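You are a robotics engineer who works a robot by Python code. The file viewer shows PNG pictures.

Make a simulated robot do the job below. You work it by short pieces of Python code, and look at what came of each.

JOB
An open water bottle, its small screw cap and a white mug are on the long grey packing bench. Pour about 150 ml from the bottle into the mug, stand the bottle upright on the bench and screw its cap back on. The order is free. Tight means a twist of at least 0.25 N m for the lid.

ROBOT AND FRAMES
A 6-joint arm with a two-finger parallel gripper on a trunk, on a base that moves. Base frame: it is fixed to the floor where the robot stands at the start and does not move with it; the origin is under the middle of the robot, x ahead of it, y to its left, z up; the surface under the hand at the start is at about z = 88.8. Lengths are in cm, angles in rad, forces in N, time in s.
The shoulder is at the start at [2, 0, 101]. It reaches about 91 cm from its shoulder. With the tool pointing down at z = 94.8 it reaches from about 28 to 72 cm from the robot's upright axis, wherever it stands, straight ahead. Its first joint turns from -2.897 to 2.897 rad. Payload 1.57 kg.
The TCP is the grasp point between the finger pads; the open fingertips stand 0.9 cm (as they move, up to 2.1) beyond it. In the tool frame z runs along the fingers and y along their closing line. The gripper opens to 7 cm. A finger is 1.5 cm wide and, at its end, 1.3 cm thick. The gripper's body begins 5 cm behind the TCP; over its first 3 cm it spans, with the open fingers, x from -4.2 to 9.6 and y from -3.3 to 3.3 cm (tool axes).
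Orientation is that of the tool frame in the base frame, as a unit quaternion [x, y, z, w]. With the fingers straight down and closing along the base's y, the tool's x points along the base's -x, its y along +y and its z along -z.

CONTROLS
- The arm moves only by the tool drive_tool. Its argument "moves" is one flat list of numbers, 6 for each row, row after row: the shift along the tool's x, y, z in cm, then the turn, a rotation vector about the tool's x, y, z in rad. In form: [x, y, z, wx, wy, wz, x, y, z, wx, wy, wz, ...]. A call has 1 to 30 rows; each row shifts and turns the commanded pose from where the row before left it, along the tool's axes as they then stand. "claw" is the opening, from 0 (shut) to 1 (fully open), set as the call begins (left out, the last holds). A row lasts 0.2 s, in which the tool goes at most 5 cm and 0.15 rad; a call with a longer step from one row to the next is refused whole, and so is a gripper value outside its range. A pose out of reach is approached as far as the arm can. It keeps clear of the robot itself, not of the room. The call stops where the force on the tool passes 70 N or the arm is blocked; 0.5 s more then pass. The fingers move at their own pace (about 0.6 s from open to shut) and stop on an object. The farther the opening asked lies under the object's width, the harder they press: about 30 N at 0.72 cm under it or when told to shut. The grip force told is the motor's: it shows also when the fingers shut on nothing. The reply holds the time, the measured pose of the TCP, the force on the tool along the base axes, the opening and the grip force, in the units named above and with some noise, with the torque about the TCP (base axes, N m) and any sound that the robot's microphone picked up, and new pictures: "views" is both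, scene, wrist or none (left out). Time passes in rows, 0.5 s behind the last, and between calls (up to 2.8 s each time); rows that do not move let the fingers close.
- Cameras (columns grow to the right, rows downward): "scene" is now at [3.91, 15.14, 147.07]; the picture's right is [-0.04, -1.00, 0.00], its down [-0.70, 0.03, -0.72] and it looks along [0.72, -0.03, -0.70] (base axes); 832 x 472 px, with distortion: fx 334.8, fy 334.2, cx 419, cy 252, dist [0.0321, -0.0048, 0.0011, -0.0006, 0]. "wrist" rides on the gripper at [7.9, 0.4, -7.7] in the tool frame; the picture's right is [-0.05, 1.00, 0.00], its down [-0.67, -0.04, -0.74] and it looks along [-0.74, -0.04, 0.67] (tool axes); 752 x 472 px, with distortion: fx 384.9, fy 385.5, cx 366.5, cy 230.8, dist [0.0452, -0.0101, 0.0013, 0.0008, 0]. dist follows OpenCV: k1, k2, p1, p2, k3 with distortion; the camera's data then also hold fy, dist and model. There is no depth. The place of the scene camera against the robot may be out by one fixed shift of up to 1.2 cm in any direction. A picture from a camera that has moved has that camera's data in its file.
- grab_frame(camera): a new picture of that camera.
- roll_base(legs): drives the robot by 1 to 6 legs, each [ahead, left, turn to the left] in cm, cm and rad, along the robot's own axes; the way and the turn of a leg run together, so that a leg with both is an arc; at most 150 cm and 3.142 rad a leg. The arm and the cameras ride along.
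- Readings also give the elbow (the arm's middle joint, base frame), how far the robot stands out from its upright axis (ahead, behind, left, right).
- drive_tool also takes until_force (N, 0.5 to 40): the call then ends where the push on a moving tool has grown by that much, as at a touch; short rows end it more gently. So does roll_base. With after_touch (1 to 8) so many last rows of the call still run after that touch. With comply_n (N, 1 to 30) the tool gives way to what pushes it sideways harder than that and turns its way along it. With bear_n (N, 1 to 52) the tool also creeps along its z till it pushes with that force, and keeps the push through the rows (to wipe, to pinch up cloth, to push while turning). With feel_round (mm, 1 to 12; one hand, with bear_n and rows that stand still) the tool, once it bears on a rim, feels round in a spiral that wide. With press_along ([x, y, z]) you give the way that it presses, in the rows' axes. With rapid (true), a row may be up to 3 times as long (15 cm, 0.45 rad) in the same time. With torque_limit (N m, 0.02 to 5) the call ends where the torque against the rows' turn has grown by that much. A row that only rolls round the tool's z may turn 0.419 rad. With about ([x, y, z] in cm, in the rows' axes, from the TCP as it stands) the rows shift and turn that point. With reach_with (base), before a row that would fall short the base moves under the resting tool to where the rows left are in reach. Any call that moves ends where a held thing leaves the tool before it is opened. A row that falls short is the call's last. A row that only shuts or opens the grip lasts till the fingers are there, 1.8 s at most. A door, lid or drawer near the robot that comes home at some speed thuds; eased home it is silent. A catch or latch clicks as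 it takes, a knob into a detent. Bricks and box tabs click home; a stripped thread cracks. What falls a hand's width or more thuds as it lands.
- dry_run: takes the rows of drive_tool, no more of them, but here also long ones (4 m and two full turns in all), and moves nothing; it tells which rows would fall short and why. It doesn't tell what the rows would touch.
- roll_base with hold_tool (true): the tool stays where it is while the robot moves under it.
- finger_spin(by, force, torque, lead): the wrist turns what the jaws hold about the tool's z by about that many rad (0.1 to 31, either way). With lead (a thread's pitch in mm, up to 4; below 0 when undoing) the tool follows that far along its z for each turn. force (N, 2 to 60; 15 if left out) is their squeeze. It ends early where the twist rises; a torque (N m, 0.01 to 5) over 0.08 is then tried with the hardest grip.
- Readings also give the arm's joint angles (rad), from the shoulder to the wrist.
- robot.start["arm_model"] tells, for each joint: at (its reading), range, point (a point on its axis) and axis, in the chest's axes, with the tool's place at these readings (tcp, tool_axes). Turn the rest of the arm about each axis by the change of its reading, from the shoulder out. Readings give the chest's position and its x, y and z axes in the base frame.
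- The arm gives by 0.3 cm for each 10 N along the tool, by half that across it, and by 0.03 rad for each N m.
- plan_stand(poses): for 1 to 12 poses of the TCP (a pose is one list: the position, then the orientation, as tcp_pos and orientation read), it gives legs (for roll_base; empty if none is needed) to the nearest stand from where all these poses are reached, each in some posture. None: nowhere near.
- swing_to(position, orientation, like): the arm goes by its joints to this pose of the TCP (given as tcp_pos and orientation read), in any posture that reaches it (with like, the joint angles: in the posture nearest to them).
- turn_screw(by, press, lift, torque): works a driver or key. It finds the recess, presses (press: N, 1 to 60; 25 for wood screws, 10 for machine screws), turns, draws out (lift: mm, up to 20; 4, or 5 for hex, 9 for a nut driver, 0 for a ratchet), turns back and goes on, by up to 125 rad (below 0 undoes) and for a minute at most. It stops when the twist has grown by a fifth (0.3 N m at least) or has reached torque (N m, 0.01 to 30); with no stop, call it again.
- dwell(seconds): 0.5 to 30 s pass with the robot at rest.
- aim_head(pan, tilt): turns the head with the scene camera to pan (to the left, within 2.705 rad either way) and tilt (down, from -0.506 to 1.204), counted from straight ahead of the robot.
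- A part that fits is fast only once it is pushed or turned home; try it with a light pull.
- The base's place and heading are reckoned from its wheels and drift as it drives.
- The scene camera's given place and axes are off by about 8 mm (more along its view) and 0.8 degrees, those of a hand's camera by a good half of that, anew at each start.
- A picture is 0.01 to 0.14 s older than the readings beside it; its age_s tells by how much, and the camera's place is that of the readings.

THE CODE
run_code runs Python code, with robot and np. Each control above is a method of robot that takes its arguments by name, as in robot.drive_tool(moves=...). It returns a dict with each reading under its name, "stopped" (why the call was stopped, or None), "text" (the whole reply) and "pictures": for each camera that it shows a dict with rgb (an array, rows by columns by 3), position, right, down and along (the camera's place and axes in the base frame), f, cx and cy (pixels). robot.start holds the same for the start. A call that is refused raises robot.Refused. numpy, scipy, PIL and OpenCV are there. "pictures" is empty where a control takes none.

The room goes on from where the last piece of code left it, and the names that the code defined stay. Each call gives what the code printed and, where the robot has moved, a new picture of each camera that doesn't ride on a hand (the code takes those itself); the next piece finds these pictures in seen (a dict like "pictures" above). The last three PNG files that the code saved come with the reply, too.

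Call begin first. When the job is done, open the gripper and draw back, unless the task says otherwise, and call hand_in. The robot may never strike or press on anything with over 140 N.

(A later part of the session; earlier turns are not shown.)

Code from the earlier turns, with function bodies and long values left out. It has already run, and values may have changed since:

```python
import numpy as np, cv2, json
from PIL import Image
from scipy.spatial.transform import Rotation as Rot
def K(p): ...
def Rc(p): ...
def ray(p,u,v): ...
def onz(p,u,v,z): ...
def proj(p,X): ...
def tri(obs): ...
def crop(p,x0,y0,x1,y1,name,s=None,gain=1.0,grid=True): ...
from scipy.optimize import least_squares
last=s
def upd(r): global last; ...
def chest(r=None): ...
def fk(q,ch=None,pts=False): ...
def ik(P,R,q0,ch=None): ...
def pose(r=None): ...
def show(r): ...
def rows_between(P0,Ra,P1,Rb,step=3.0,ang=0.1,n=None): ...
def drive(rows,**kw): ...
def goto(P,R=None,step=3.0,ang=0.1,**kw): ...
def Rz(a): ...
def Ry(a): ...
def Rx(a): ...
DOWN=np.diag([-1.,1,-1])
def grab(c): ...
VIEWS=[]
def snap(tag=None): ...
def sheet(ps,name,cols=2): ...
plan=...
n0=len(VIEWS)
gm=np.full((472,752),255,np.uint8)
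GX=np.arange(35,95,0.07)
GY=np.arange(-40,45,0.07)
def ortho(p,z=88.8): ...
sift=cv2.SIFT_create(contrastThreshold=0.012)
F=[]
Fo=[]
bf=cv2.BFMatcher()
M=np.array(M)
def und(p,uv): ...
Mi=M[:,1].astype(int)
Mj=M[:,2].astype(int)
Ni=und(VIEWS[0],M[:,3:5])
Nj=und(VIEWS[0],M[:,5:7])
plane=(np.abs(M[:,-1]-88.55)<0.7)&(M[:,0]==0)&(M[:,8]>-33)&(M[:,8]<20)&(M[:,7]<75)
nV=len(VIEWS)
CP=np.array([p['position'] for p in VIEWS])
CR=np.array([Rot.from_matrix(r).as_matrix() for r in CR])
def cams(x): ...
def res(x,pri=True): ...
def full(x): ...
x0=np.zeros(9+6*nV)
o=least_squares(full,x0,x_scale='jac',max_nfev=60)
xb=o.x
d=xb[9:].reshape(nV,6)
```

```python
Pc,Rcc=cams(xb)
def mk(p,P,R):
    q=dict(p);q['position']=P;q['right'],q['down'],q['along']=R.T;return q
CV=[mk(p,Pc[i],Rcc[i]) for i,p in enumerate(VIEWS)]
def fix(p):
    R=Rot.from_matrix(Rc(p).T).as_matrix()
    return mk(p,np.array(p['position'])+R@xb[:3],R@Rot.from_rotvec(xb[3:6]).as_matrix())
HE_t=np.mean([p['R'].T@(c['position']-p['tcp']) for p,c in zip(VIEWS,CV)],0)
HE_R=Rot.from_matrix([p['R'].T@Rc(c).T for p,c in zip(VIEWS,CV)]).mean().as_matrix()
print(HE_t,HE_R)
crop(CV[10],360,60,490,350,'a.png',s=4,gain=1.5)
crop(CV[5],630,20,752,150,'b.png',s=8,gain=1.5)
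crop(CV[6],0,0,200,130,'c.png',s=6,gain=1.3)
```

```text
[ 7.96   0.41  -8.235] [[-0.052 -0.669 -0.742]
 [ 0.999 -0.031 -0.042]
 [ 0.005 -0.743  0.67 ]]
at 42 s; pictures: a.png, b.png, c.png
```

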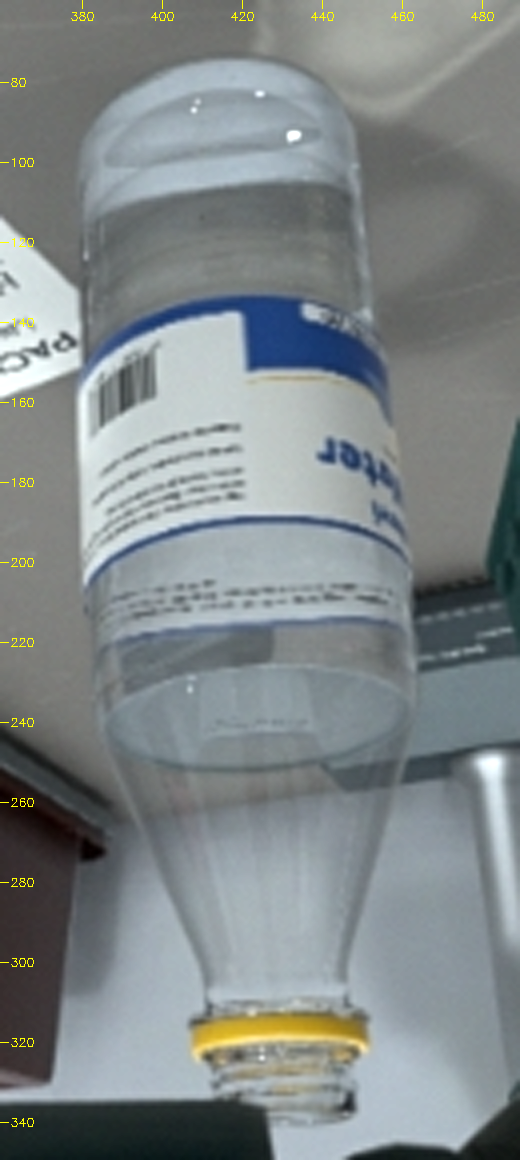

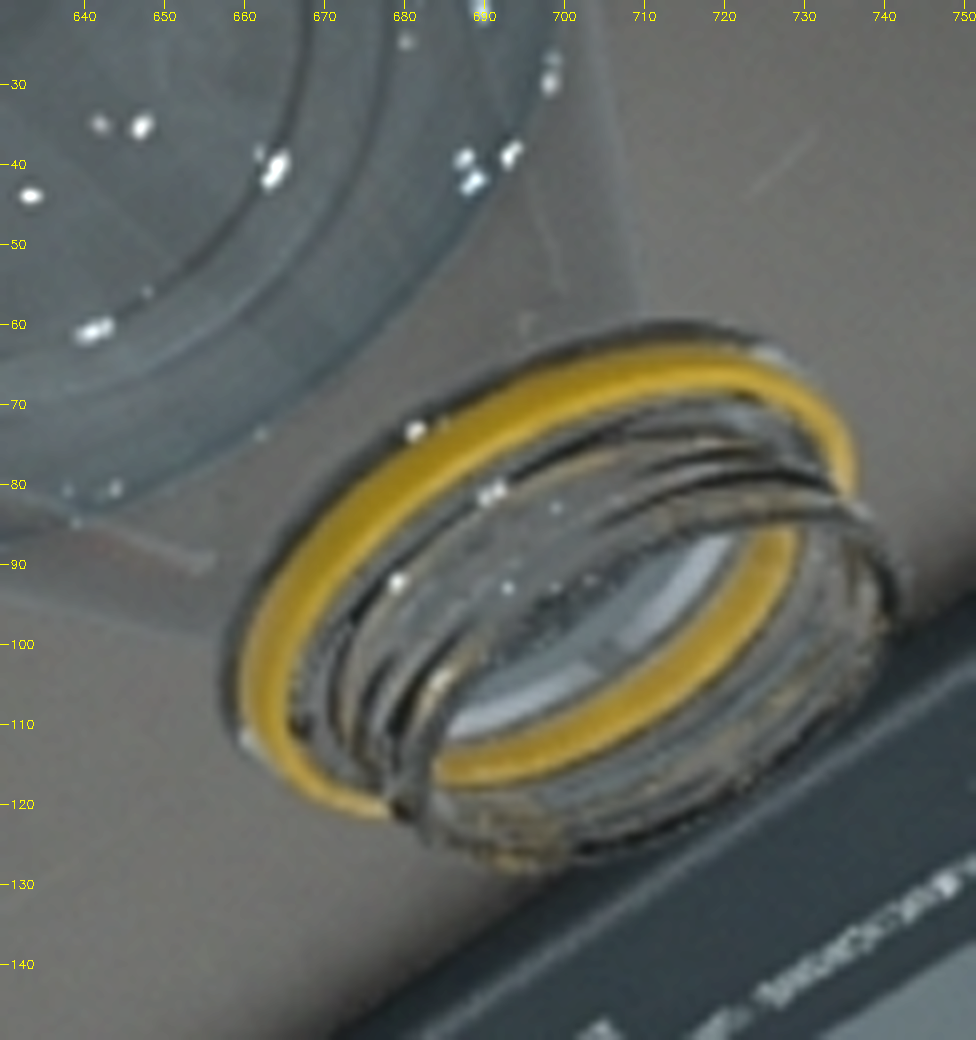

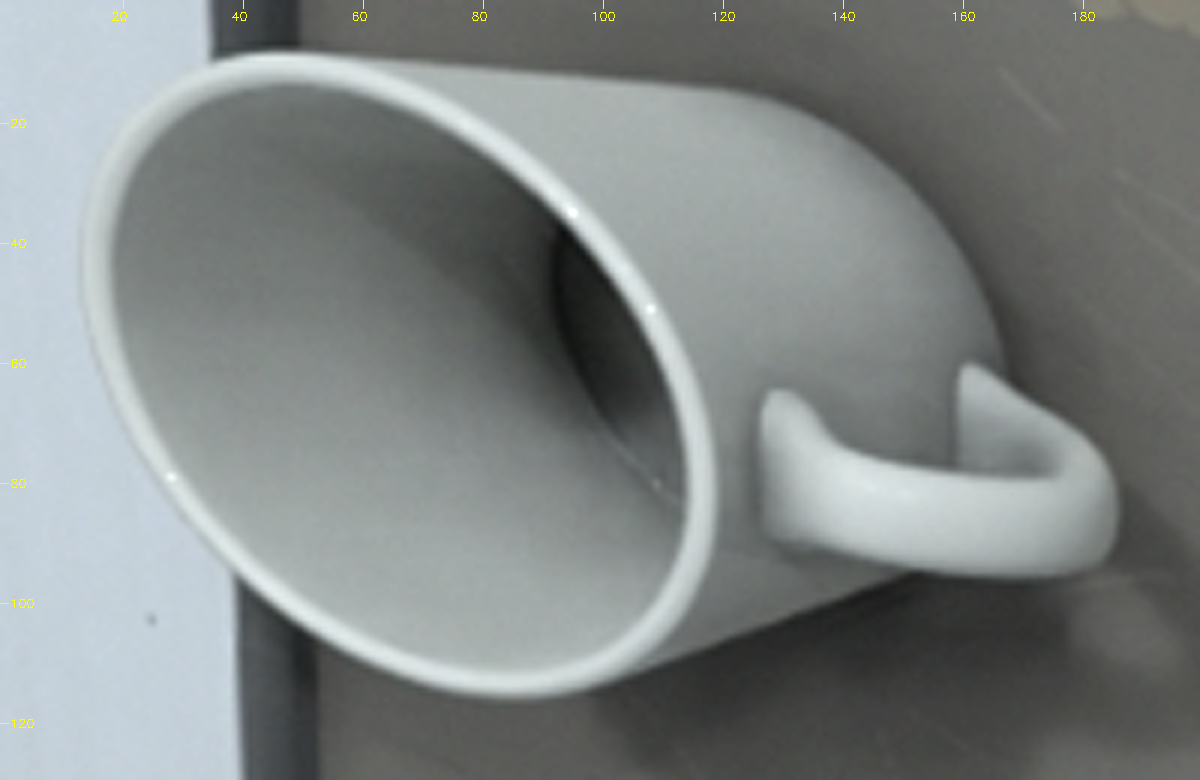

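```python
from scipy.ndimage import map_coordinates,gaussian_filter
from scipy.optimize import minimize
TH=np.linspace(0,2*np.pi,120,endpoint=False)
def circ(c,r,z): return np.c_[c[0]+r*np.cos(TH),c[1]+r*np.sin(TH),np.full(len(TH),z)]
def samp(img,uv,m=gm):
    ok=map_coordinates(m,[uv[:,1],uv[:,0]],order=0)>0
    return map_coordinates(img,[uv[:,1],uv[:,0]],order=1),ok
def yel(p):
    a=p['rgb'].astype(float);return np.clip(((a[...,0]+a[...,1])/2-a[...,2])/(a.sum(2)/3+20),0,1)
YI=[yel(p) for p in CV]
def fitc(imgs,x0,views,sig=(3,1.5,0.7),cv=None):
    cv=cv or CV
    x=np.array(x0,float)
    for sg in sig:
        B={i:gaussian_filter(imgs[i],sg) for i in views}
        def f(x):
            t=0
            for i in views:
                v,ok=samp(B[i],proj(cv[i],circ(x,x[3],x[2])));t+=v[ok].sum()
            return -t
        x=minimize(f,x,method='Nelder-Mead',options=dict(initial_simplex=np.vstack([x,x+np.eye(4)*.2]),xatol=.003)).x
    return x
X,e=tri([(CV[0],279.5,241),(CV[5],697,92),(CV[10],429,320),(CV[2],423,270)]);print(X,e)
ring=fitc(YI,[*X,1.45],[0,1,2,3,4,5,10,12],sig=(1.2,.6));print('ring',ring)
X,e=tri([(CV[6],66,62),(CV[0],65,238),(CV[2],79,207),(CV[3],294,229)]);print(X,e)
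G=[p['rgb'].astype(float).mean(2) for p in CV];RI=[gaussian_filter(g,.7)-gaussian_filter(g,2.5) for g in G]
mug=fitc(RI,[*X,4.0],[0,2,3,5,6,10,13],sig=(1.5,.5));print('mug',mug)
def overlay(p,curves,name,box=None,s=None,gain=1.4,pad=15):
    uvs=[proj(p,c) for c in curves];a=np.vstack(uvs)
    if box is None: box=[*(a.min(0)-pad),*(a.max(0)+pad)]
    x0,y0=int(max(0,box[0])),int(max(0,box[1]));x1=int(min(p['rgb'].shape[1],box[2]));y1=int(min(p['rgb'].shape[0],box[3]))
    s=s or max(1,int(1000/max(x1-x0,y1-y0)))
    c=crop(p,x0,y0,x1,y1,name,s=s,gain=gain)
    for uv in uvs:
        for u,v in uv: cv2.circle(c,(int((u-x0+.5)*s),int((v-y0+.5)*s)),1,(255,0,0),-1)
    Image.fromarray(c).save(name);return c
overlay(CV[6],[circ(mug,mug[3],mug[2]),circ(mug,mug[3]-.2,88.8)],'a.png')
# bottle radius profile grid: metric resampling on the vertical plane through the axis
def sideview(p,c,z0,z1,w,name=None,res=0.022,gain=1.5):
    d=np.array(c[:2])-p['position'][:2];d/=np.linalg.norm(d);t=np.array([d[1],-d[0]])
    a=np.arange(-w,w,res);z=np.arange(z1,z0,-res);A,Z=np.meshgrid(a,z)
    uv=proj(p,np.stack([c[0]+A*t[0],c[1]+A*t[1],Z],-1).reshape(-1,3)).reshape(*A.shape,2).astype(np.float32)
    im=np.clip(cv2.remap(p['rgb'],uv[...,0],uv[...,1],cv2.INTER_CUBIC)*gain,0,255).astype(np.uint8)
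    for zz in np.arange(np.ceil(z0),z1):
        y=int((z1-zz)/res);cv2.line(im,(0,y),(14,y),(255,255,0));cv2.putText(im,'%d'%zz,(15,y+4),0,.4,(255,255,0))
    for aa in np.arange(np.ceil(-w),w):
        x=int((aa+w)/res);cv2.line(im,(x,0),(x,12),(255,255,0));cv2.putText(im,'%d'%aa,(x-5,24),0,.4,(255,255,0))
    if name: Image.fromarray(im).save(name)
    return im
Image.fromarray(np.hstack([sideview(CV[i],ring,86,111,4.5) for i in (10,2,3)])).save('b.png')
```

```text
[ 59.422   5.244 108.738] [np.float64(0.044675028442988936), np.float64(0.052089870980298256), np.float64(0.03759203319826327), np.float64(0.010606818880153399)]
ring [ 59.472   5.225 108.657   1.441]
[ 69.805 -29.523  97.936] [np.float64(0.27730055142197035), np.float64(0.03715200645336325), np.float64(0.07027604851215177), np.float64(0.2898594972301559)]
mug [ 69.975 -29.489  98.294   3.797]
at 42 s; pictures: a.png, b.png
```

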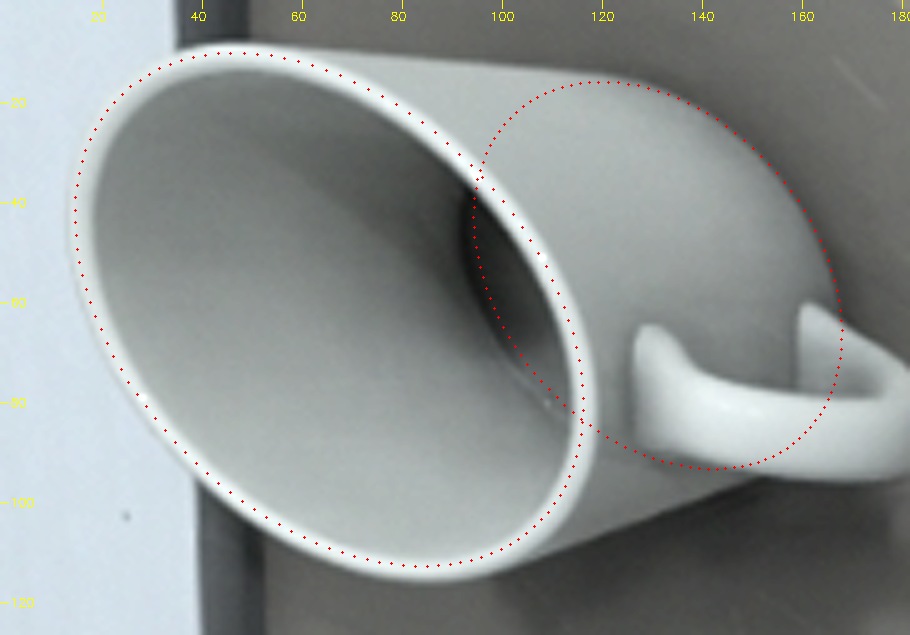

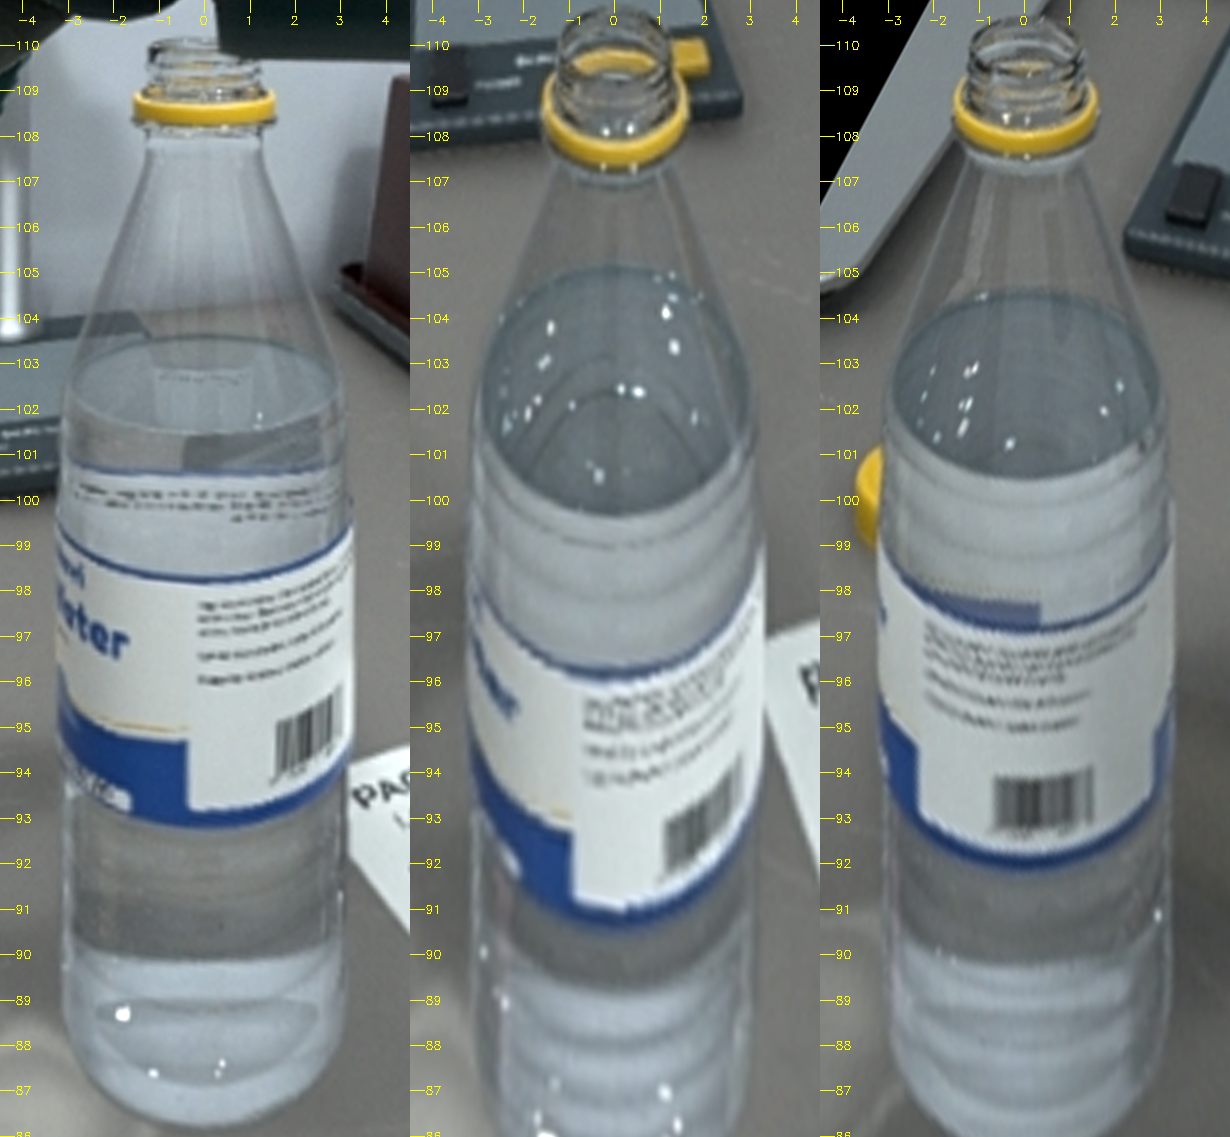

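```python
def side(yaw,pitch=0,top=True):
    d=np.array([np.cos(yaw)*np.cos(pitch),np.sin(yaw)*np.cos(pitch),-np.sin(pitch)])
    up=np.array([0,0,1.]);x=up-d*(up@d);x/=np.linalg.norm(x)
    if not top:x=-x
    return np.c_[x,np.cross(d,x),d]
def allik(P,R):
    sols=[]
    for j5 in(-2.5,-1,0,1,2.5):
        for j6 in(-1,1):
            for j7 in(-2.5,0,2.5):
                q,e=ik(np.array(P,float),R,[0,.5,0,1.5,j5,j6,j7])
                if e<.05 and not any(np.abs(q-z).max()<.05 for z in sols): sols.append(q)
    return sols
B=np.array([59.47,5.22]);MUG=np.array([69.98,-29.49,98.3])
for yaw in(0,15,30):
    y=np.radians(yaw);print('yaw',yaw)
    R=side(y)
    print(' grasp',allik([*B,97.3],R))
    print(' pre',allik(np.array([*B,97.3])-8*R[:,2],R))
    rt=np.array([np.sin(y),-np.cos(y),0])
    for t in(0,90):
        P=MUG-12*rt+[0,0,4]
        print(' pour',t,allik(P,R@Rz(np.radians(t))))
```

```text
yaw 0
 grasp []
 pre []
 pour 0 [array([ 0.343,  0.675,  0.   ,  1.754, -0.441, -0.908, -2.859]), array([0.343, 0.675, 0.   , 1.754, 2.701, 0.908, 0.282])]
 pour 90 [array([ 0.343,  0.675,  0.   ,  1.754, -0.441, -0.908, -1.288]), array([0.343, 0.675, 0.   , 1.754, 2.701, 0.908, 1.853])]
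yaw 15
 grasp []
 pre [array([0.056, 0.476, 0.   , 2.451, 2.817, 1.367, 0.068])]
 pour 0 [array([ 0.457,  0.671,  0.   ,  1.761, -0.856, -1.059, -2.628]), array([0.457, 0.672, 0.   , 1.761, 2.286, 1.059, 0.513])]
 pour 90 [array([ 0.457,  0.671,  0.   ,  1.761, -0.856, -1.059, -1.057]), array([0.457, 0.672, 0.   , 1.761, 2.286, 1.059, 2.084])]
yaw 30
 grasp [array([ 0.104,  0.601,  0.   ,  2.139, -0.668, -1.248, -2.897]), array([0.104, 0.601, 0.   , 2.138, 2.473, 1.248, 0.245])]
 pre [array([ 0.239,  0.519,  0.   ,  2.338, -0.784, -1.366, -2.942]), array([0.239, 0.519, 0.   , 2.338, 2.358, 1.366, 0.199])]
 pour 0 [array([ 0.562,  0.712,  0.   ,  1.682, -1.202, -1.248, -2.454]), array([0.562, 0.712, 0.   , 1.682, 1.939, 1.248, 0.687])]
 pour 90 [array([ 0.562,  0.712,  0.   ,  1.682, -1.202, -1.248, -0.883]), array([0.562, 0.712, 0.   , 1.681, 1.939, 1.248, 2.258])]
at 42 s; pictures: none, as the robot has not moved
```

```python
import time
def capmask(p,c,rad=40):
    uv=proj(p,c)[0];Y=yel(p);m=(Y>0.42).astype(np.uint8);n,l,st,ce=cv2.connectedComponentsWithStats(m)
    k=1+np.argmin(np.linalg.norm(ce[1:]-uv,axis=1)+1000*(st[1:,4]<60));return l==k,ce[k]
ob=[(CV[i],*capmask(CV[i],[66,18.5,89.5])[1]) for i in(0,1,9,10,12,13)]
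CAP,e=tri(ob);print(CAP,np.array(e))
ims=[overlay(CV[i],[circ(CAP,1.5,88.8)[::3],circ(CAP,1.5,90.0)[::3]],'a.png',s=10,pad=12)[:480,:480] for i in(9,10,12,13)]
sheet([cv2.copyMakeBorder(i,0,480-i.shape[0],0,480-i.shape[1],0) for i in ims],'a.png')
for k in range(5):
    t=time.time();r=upd(robot.dwell(seconds=10));print(r['text'] if k==0 else (r['wrist_force'],r['moment']),time.time()-t)
print(r.keys())
```

```text
[65.743 18.147 89.312] [0.011 0.007 0.035 0.024 0.039 0.018]
time_s: 52.2
tcp_pos: [41.9, 10.16, 116.06]
orientation: [0.051, 0.998, 0.004, -0.049]
wrist_force: [-0.4, -0.8, 0.0]
mean force: [-0.04, -0.05, 0.04]
moment: [-0.02, 0.01, 0.01]
grip_width: 6.94
grip_force: 0.1
joint angles: [-0.23, 0.084, 0.0, 1.641, 0.037, 1.51, 0.328]
elbow: [8.59, 1.35, 136.58]
robot x, y, heading: [0.12, -0.11, -0.0]
stands out: [48.8, 37.0, 32.6, 32.6]
chest position: [0.1, 0.08, 100.91]
chest axes: [[1.0, 0.0, -0.0009], [0.0, 1.0, -0.001], [0.0009, 0.001, 1.0]]
head pan, tilt: [-0.002, 0.801] 8.366956949234009
([0.2, -0.2, 0.3], [-0.03, -0.02, 0.03]) 6.0392560958862305
([-0.2, -0.2, -0.5], [0.01, 0.02, 0.03]) 5.869287967681885
([0.4, 0.1, 0.4], [-0.01, 0.02, 0.01]) 5.829647064208984
([-0.2, 0.3, 0.2], [0.02, -0.01, 0.01]) 5.8817665576934814
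dict_keys(['stopped', 'text', 'time_s', 'tcp_pos', 'orientation', 'wrist_force', 'mean force', 'moment', 'grip_width', 'grip_force', 'joint angles', 'elbow', 'robot x, y, heading', 'stands out', 'chest position', 'chest axes', 'head pan, tilt', 'pictures'])
at 92 s; pictures: scene, a.png
```

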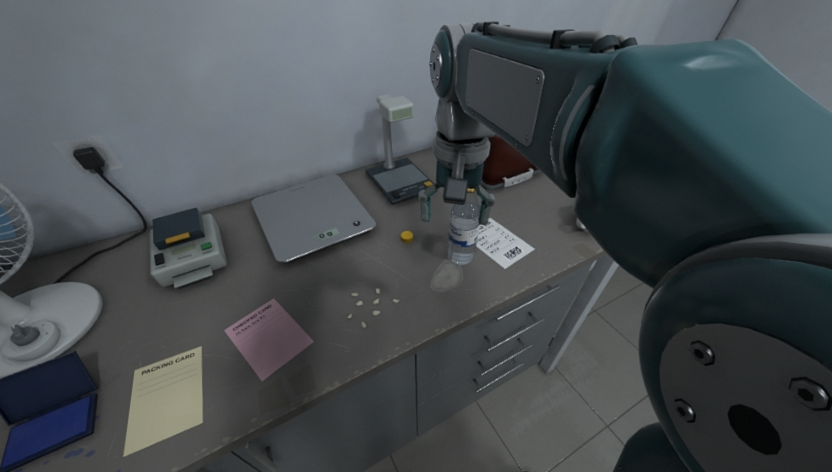

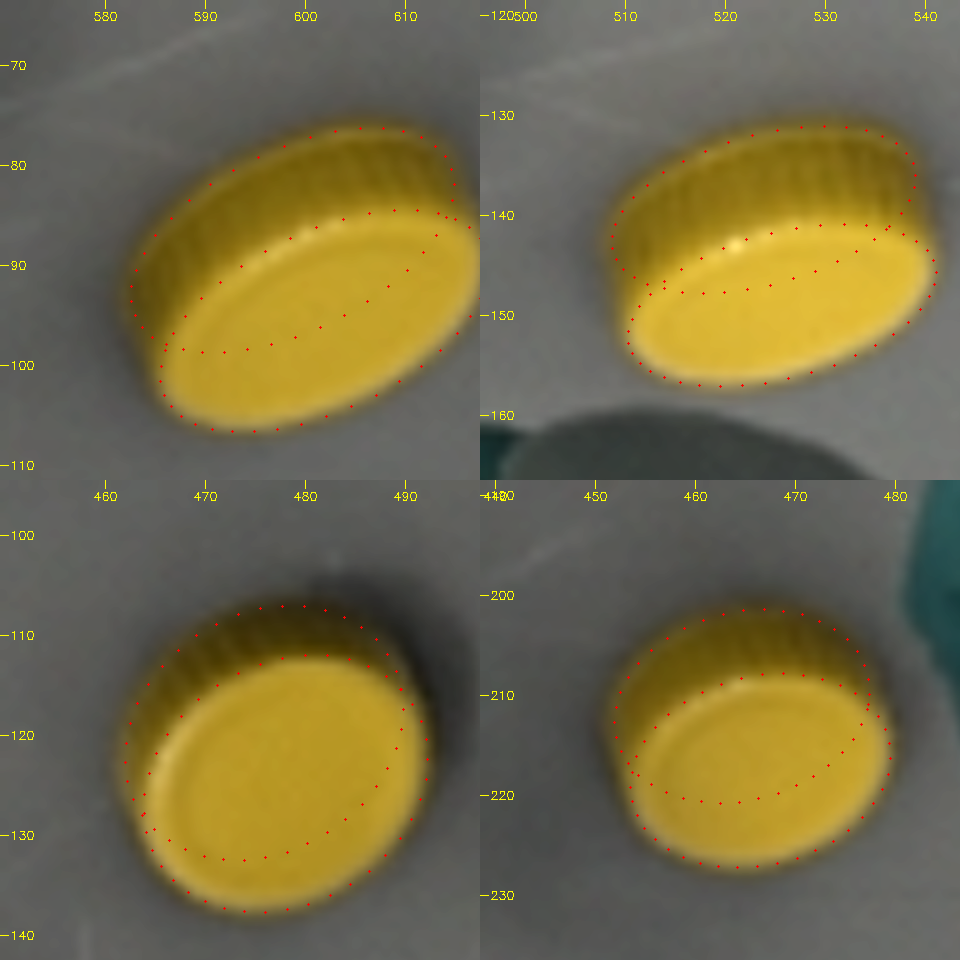

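```python
YAW=np.radians(30);RS=side(YAW);D=RS[:,2];RT=np.array([np.sin(YAW),-np.cos(YAW),0])
def jpath(qa,qb,n):
    return [fk(np.array(qa)+(np.array(qb)-np.array(qa))*k/n) for k in range(n+1)]
def rows_path(ps):
    return [np.r_[a[1].T@(b[0]-a[0]),Rot.from_matrix(a[1].T@b[1]).as_rotvec()] for a,b in zip(ps[:-1],ps[1:])]
Pp=np.array([*B,122])-13*D
qb,e=ik(Pp,RS,[.2,.2,0,2.0,2.3,1.2,.2]);print(qb,e)
qa=last['joint angles']
ps=jpath(qa,qb,26)
for P,R in ps[::3]: print(P,R[:,2])
rw=rows_path(ps);print(np.abs(np.array(rw)).max(0))
print(robot.dry_run(moves=[float(v) for x in rw for v in x])['text'])
```

```text
[ 0.349 -0.132  0.     2.251  1.983  0.99   0.897] 6.439687053321328e-11
[ 41.772   9.996 116.032] [-0.099  0.015 -0.995]
[ 41.074  11.365 115.155] [-0.113  0.242 -0.964]
[ 40.969  12.552 115.128] [-0.081  0.454 -0.887]
[ 41.498  13.242 115.803] [-0.002  0.634 -0.773]
[ 42.592  13.148 116.98 ] [ 0.121  0.765 -0.633]
[ 44.073  12.048 118.418] [ 0.276  0.834 -0.478]
[ 45.682   9.818 119.865] [ 0.45   0.833 -0.323]
[ 47.107   6.454 121.075] [ 0.624  0.761 -0.18 ]
[ 48.026   2.081 121.832] [ 0.78   0.623 -0.061]
[0.296 1.44  0.934 0.077 0.026 0.074]
every row is in reach
at 92 s; pictures: scene
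```

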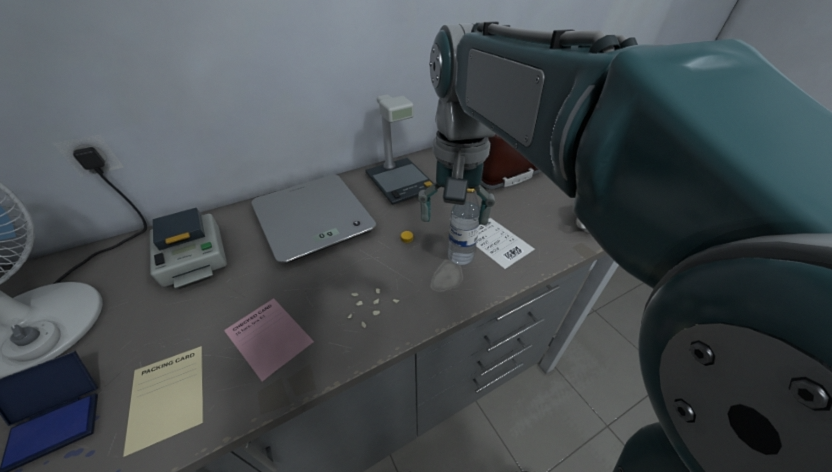

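```python
r=drive(rw);show(r)
r=goto(np.array([*B,110])-12*D,RS,step=2);show(r)
p=snap();Image.fromarray(p['rgb']).save('a.png')
```

```text
{'time_s': 98.3, 'tcp_pos': [48.23, -1.13, 122.05], 'orientation': [0.683, 0.185, 0.683, -0.18], 'wrist_force': [-0.4, -0.9, 0.4], 'moment': [0.0, 0.01, 0.03], 'grip_width': 6.94, 'grip_force': 0.1, 'joint angles': [0.347, -0.134, 0.0, 2.246, 1.979, 0.984, 0.901], 'stopped': None}
{'time_s': 100.2, 'tcp_pos': [49.13, -0.87, 109.9], 'orientation': [0.683, 0.182, 0.683, -0.183], 'wrist_force': [0.4, 0.0, 0.5], 'moment': [-0.01, -0.01, 0.03], 'grip_width': 6.94, 'grip_force': 0.0, 'joint angles': [0.328, 0.115, 0.0, 2.389, 2.187, 1.169, 0.508], 'stopped': None}
at 101 s; pictures: scene, a.png
```

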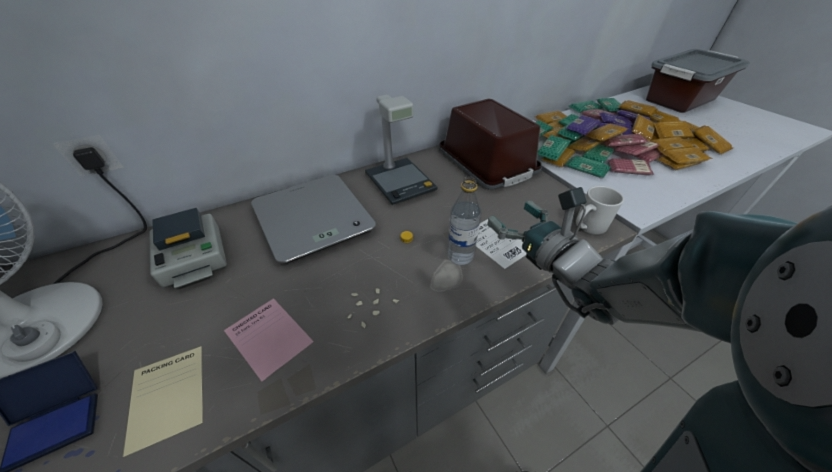

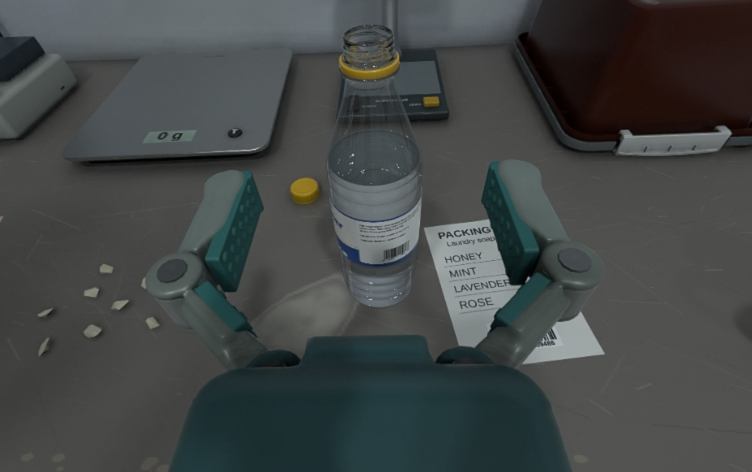

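```python
def wcam(p):
    # fuse the picture's own pose with the tool's reading
    a=fix(p);P=(a['position']+p['tcp']+p['R']@HE_t)/2
    R=Rot.from_matrix([Rc(a).T,p['R']@HE_R]).mean().as_matrix()
    return mk(p,P,R)
c1=wcam(p)
r=goto(np.array([*B,103])-12*D,RS,step=2,until_force=8);c2=wcam(snap())
r=goto(np.array([*B,97.6])-10*D,RS,step=2,until_force=8);show(r);c3=wcam(snap())
def weigh(n=1,t=10):
    f=[upd(robot.dwell(seconds=t))['mean force'] for _ in range(n)];print('mean forces',f);return np.mean(f,0)
F0=weigh(3,15)
Image.fromarray(np.hstack([sideview(c,B,86,111,4.5) for c in (c1,c2,c3)])).save('b.png')
Image.fromarray(c3['rgb']).save('a.png')
```

```text
{'time_s': 107.2, 'tcp_pos': [50.77, 0.04, 97.55], 'orientation': [0.683, 0.185, 0.682, -0.186], 'wrist_force': [-0.6, -0.4, -0.1], 'moment': [0.01, -0.02, 0.02], 'grip_width': 6.94, 'grip_force': 0.2, 'joint angles': [0.29, 0.487, 0.0, 2.382, 2.304, 1.388, 0.202], 'stopped': None}
mean forces [[-0.02, -0.05, -0.03], [-0.08, 0.02, 0.06], [0.02, -0.07, 0.04]]
at 153 s; pictures: scene, b.png, a.png
```

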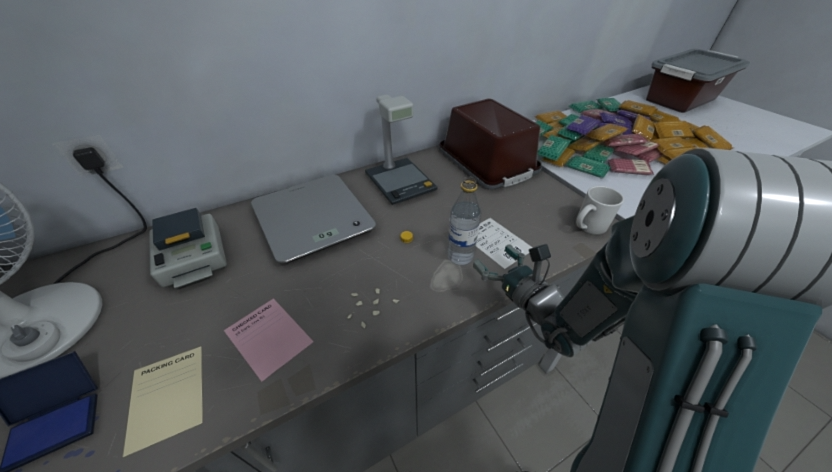

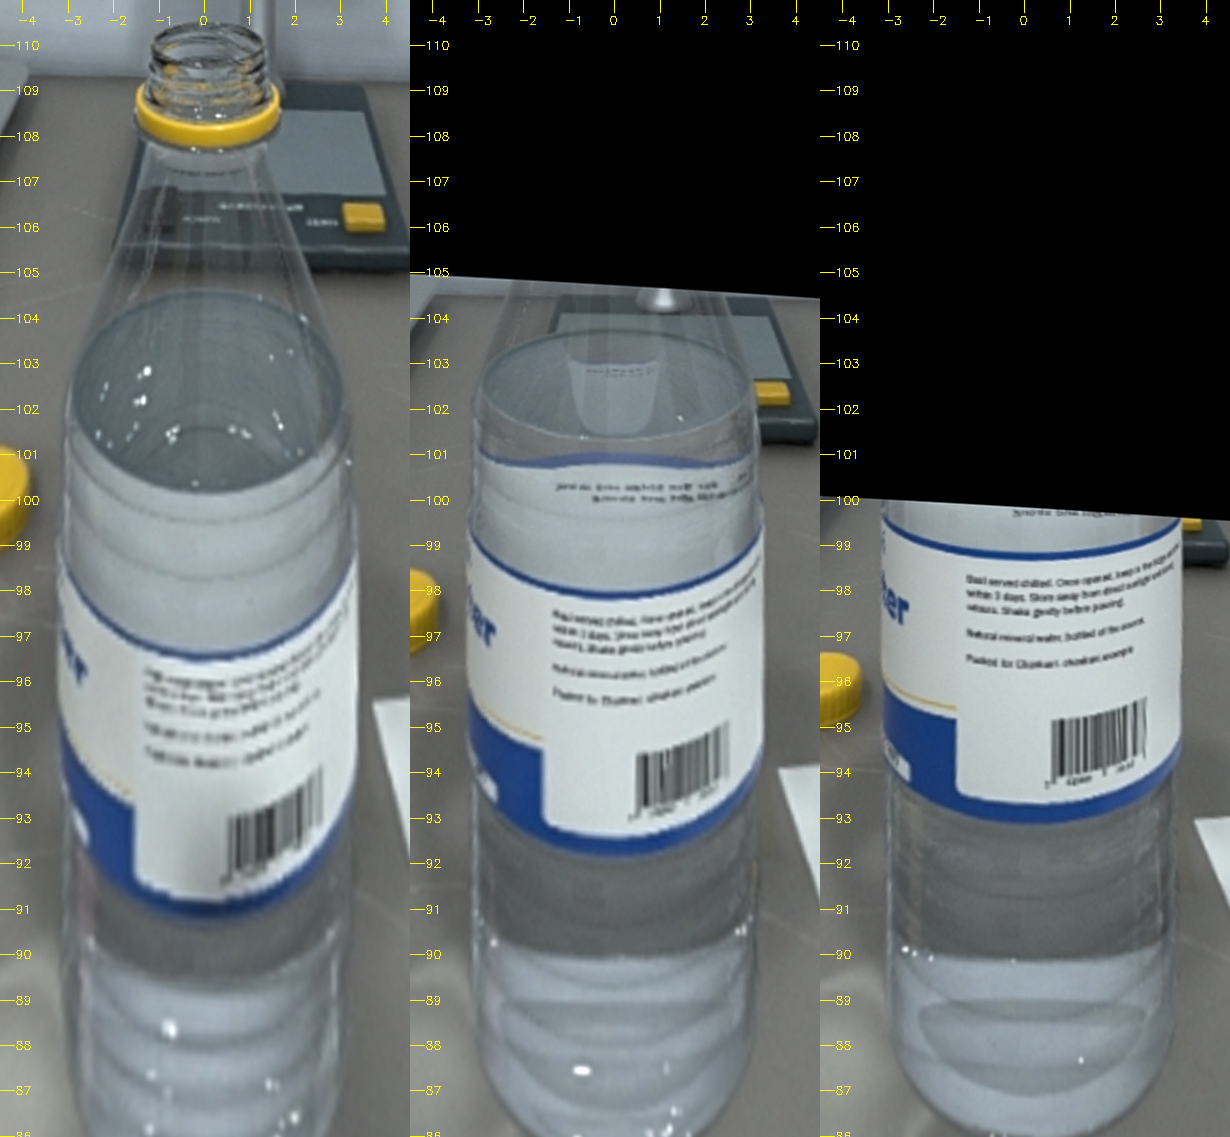

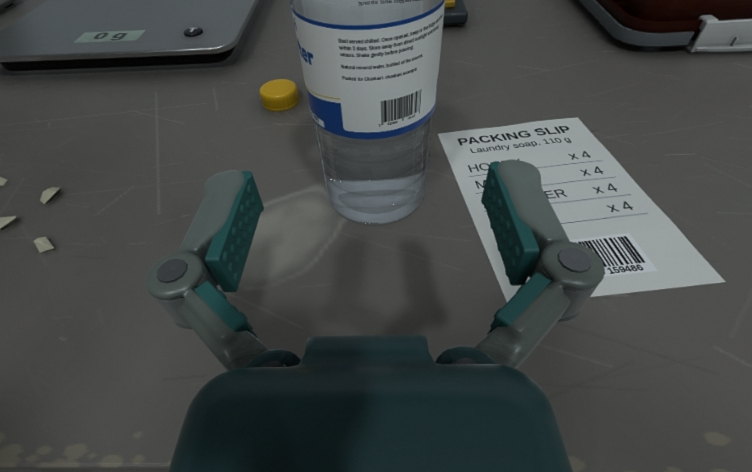

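```python
TC=mk(c3,HE_t,HE_R)  # camera in the tool frame
a=crop(c3,195,155,285,305,'a.png',s=6,gain=1.8);b=crop(c3,465,150,555,300,'a.png',s=6,gain=1.8)
def drawT(img,x0,y0,s,pts,col=(255,0,0)):
    for u,v in proj(TC,pts): cv2.circle(img,(int((u-x0+.5)*s),int((v-y0+.5)*s)),2,col,-1)
for img,x0,y0,sg in((a,195,155,-1),(b,465,150,1)):
    pts=[[x,sg*3.47,z] for x in(-.75,.75) for z in np.arange(0.9,-3,-.3)]+[[x,sg*3.47,.9] for x in np.arange(-.75,.75,.15)]
    drawT(img,x0,y0,6,pts)
Image.fromarray(np.hstack([a,b])).save('a.png')
def edges_tool(c,rows,guess):
    g=gaussian_filter(c['rgb'].astype(float).mean(2),.7);out=[]
    for v,(ul,ur) in zip(rows,guess):
        e=[]
        for u,sg in((ul,1),(ur,-1)):
            us=np.arange(u-6,u+6,.1);val=map_coordinates(g,[us*0+v,us+.5],order=3)-map_coordinates(g,[us*0+v,us-.5],order=3)
            e.append(us[np.argmax(sg*val)])
        out.append(e)
    return out
e=edges_tool(c3,[40,60,75],[(296,444),(300,441),(303,439)]);print(e)
for v,(ul,ur) in zip([40,60,75],e):
    o,dl=ray(c3,ul,v);_,dr=ray(c3,ur,v);dl=dl[:2]/np.linalg.norm(dl[:2]);dr=dr[:2]/np.linalg.norm(dr[:2])
    m=(dl+dr)/np.linalg.norm(dl+dr);L=(B-o[:2])@m;X=o[:2]+m*L
    print(X,'r',L*np.sin(np.arccos(dl@dr)/2),'in tool',c3['R'].T@(np.array([*X,97.6])-c3['tcp']))
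```

```text
[[np.float64(298.50000000000193), np.float64(441.1000000000007)], [np.float64(300.5000000000015), np.float64(439.300000000001)], [np.float64(303.00000000000136), np.float64(437.500000000001)]]
[59.565  5.064] r 3.2162874955662475 in tool [ 0.06   0.083 10.133]
[59.547  5.094] r 3.2532839586520748 in tool [ 0.06   0.047 10.133]
[59.539  5.108] r 3.2489011704372452 in tool [ 0.06   0.032 10.133]
at 153 s; pictures: a.png
```

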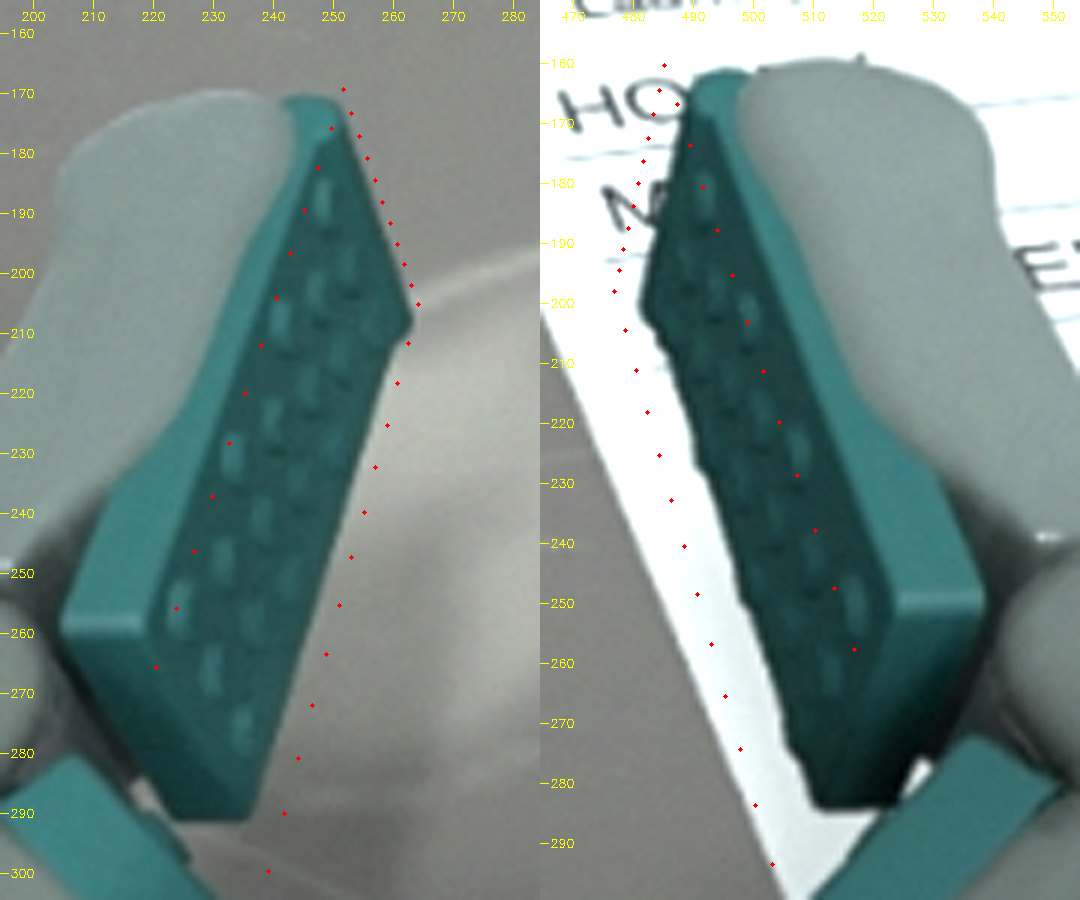

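```python
r=drive([[0,0,1,0,0,0]]*7,until_force=3);show(r)
c4=wcam(snap());Image.fromarray(c4['rgb']).save('a.png')
def silh(c,rows,guess,rad=3.25):
    e=edges_tool(c,rows,guess);out=[]
    for v,(ul,ur) in zip(rows,e):
        o,dl=ray(c,ul,v);_,dr=ray(c,ur,v);dl=dl[:2]/np.linalg.norm(dl[:2]);dr=dr[:2]/np.linalg.norm(dr[:2])
        m=(dl+dr)/np.linalg.norm(dl+dr);L=rad/np.sin(np.arccos(dl@dr)/2);X=o[:2]+m*L
        out.append(c['R'].T@(np.array([*X,c['tcp'][2]])-c['tcp']));print(v,ul,ur,X,out[-1])
    return out
```

```text
{'time_s': 156.1, 'tcp_pos': [56.74, 3.8, 97.69], 'orientation': [0.683, 0.184, 0.682, -0.186], 'wrist_force': [1.2, 0.4, -0.6], 'moment': [-0.04, 0.01, 0.01], 'grip_width': 6.94, 'grip_force': 0.0, 'joint angles': [0.155, 0.55, 0.0, 2.224, 2.423, 1.288, 0.241], 'stopped': None}
at 157 s; pictures: scene, a.png
```

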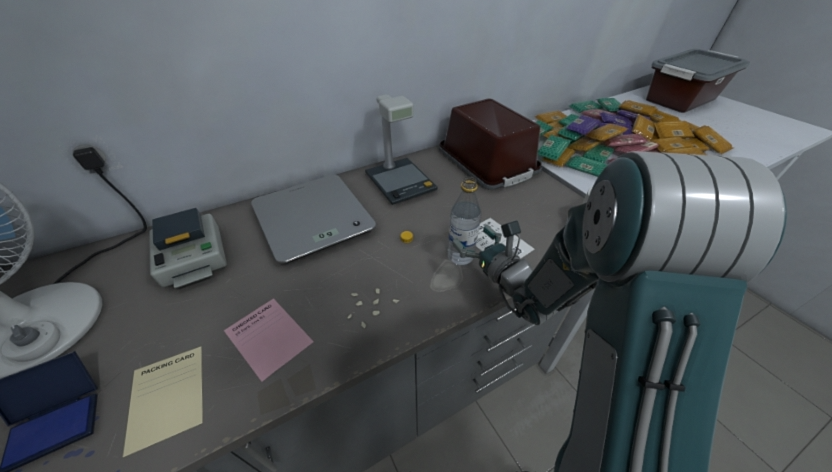

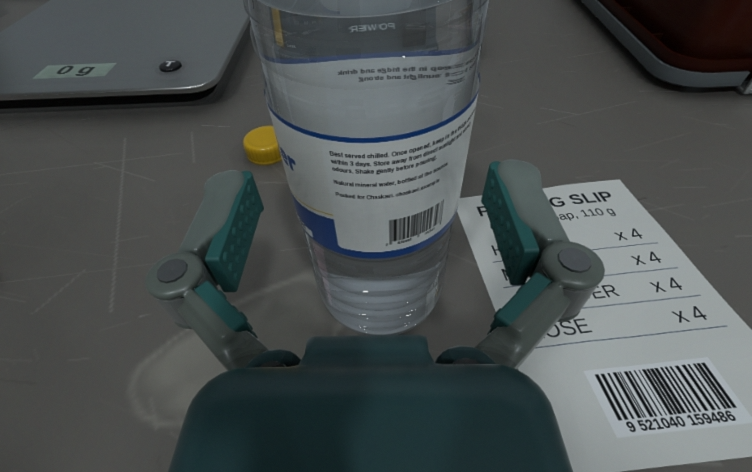

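```python
o_=silh(c4,[130,175,190],[(273,474),(286,464),(290,461)])
off=np.mean(o_,0);print(off)
dy=float(np.clip(off[1]-0.05,-.4,.4))
r=drive([[0,dy,0,0,0,0]]+[[0,0,0.45,0,0,0]]*5,until_force=2.5);show(r)
c5=wcam(snap());Image.fromarray(c5['rgb']).save('a.png')
```

```text
130 271.9000000000011 471.1000000000007 [59.509  5.209] [0.003 0.17  3.107]
175 285.7000000000013 463.3000000000012 [59.587  5.227] [0.004 0.193 3.183]
190 290.30000000000143 460.6000000000013 [59.624  5.24 ] [0.004 0.201 3.222]
[0.003 0.188 3.17 ]
{'time_s': 158.3, 'tcp_pos': [58.82, 4.69, 97.57], 'orientation': [0.683, 0.184, 0.682, -0.186], 'wrist_force': [0.4, -0.7, -0.7], 'moment': [-0.03, 0.05, 0.02], 'grip_width': 6.94, 'grip_force': 0.1, 'joint angles': [0.124, 0.578, 0.0, 2.161, 2.447, 1.255, 0.255], 'stopped': None}
at 159 s; pictures: scene, a.png
```

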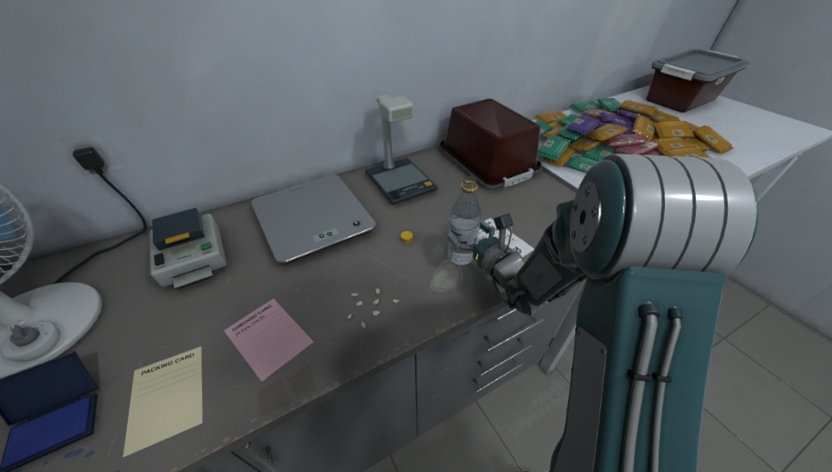

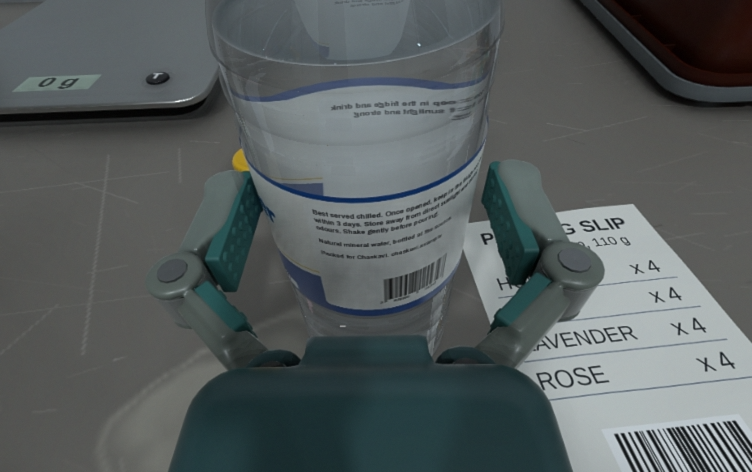

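```python
o_=silh(c5,[180,235,250],[(251,479),(274,466),(279,463)])
off=np.mean(o_,0);print(off)
dy=float(np.clip(off[1]-0.05,-.2,.2))
r=drive([[0,dy,0,0,0,0]]+[[0,0,0.4,0,0,0]]*3,until_force=2.5);show(r)
c6=wcam(snap());Image.fromarray(c6['rgb']).save('a.png')
```

```text
180 252.39999999999958 484.9000000000027 [59.37   4.979] [0.001 0.015 0.639]
235 272.400000000001 469.90000000000225 [59.442  5.064] [ 0.001 -0.022  0.745]
250 279.6000000000015 461.400000000001 [59.67  5.28] [ 0.001 -0.094  1.05 ]
[ 0.001 -0.034  0.811]
{'time_s': 160.1, 'tcp_pos': [59.92, 5.42, 97.53], 'orientation': [0.683, 0.185, 0.682, -0.186], 'wrist_force': [-0.3, 0.3, -0.5], 'moment': [0.03, -0.01, 0.01], 'grip_width': 6.94, 'grip_force': 0.1, 'joint angles': [0.103, 0.593, 0.0, 2.129, 2.466, 1.237, 0.26], 'stopped': None}
at 161 s; pictures: scene, a.png
```

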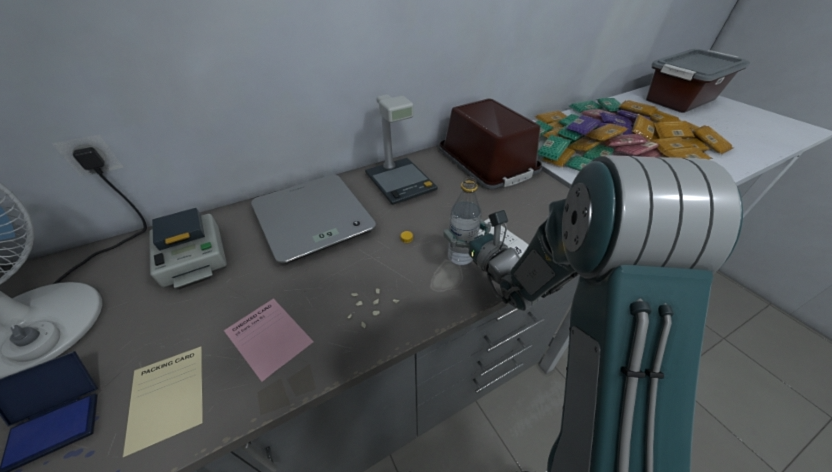

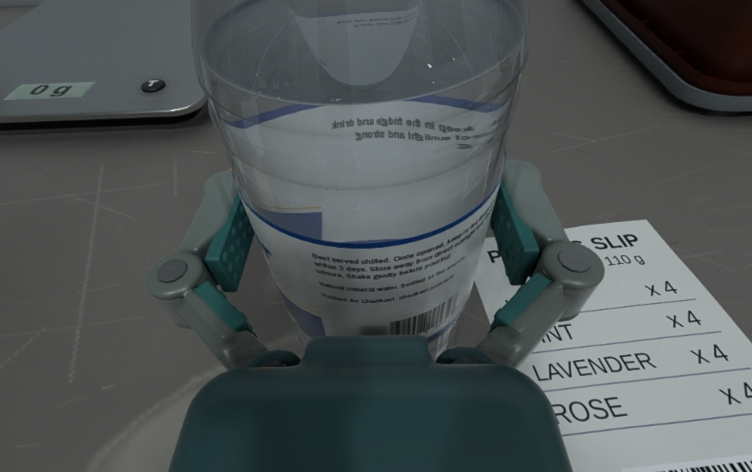

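```python
r=drive([[0]*6]*4,claw=0.86);print(r['text'])
c7=wcam(snap());Image.fromarray(c7['rgb']).save('a.png');show(last)
```

```text
time_s: 161.8
tcp_pos: [59.82, 5.35, 97.64]
orientation: [0.684, 0.185, 0.681, -0.185]
wrist_force: [-1.3, -0.1, 0.2]
mean force: [-0.66, 0.13, 0.6]
moment: [0.0, -0.03, 0.04]
grip_width: 6.18
grip_force: 6.5
joint angles: [0.105, 0.59, 0.0, 2.129, 2.464, 1.236, 0.26]
elbow: [25.41, -2.22, 128.93]
joints allow a turn about the tool's z of: [2.618, -3.142]
robot x, y, heading: [0.12, -0.11, -0.0]
stands out: [63.1, 36.9, 32.6, 32.6]
chest position: [0.15, -0.02, 100.93]
chest axes: [[1.0, 0.0, -0.0013], [0.0, 1.0, -0.0006], [0.0013, 0.0006, 1.0]]
head pan, tilt: [-0.002, 0.801]
{'time_s': 162.4, 'tcp_pos': [59.83, 5.35, 97.64], 'orientation': [0.683, 0.184, 0.682, -0.184], 'wrist_force': [-1.4, -0.1, 0.7], 'moment': [-0.02, 0.02, -0.03], 'grip_width': 6.18, 'grip_force': 7.1, 'joint angles': [0.105, 0.59, 0.0, 2.129, 2.464, 1.236, 0.26], 'stopped': None}
at 162 s; pictures: scene, a.png
```

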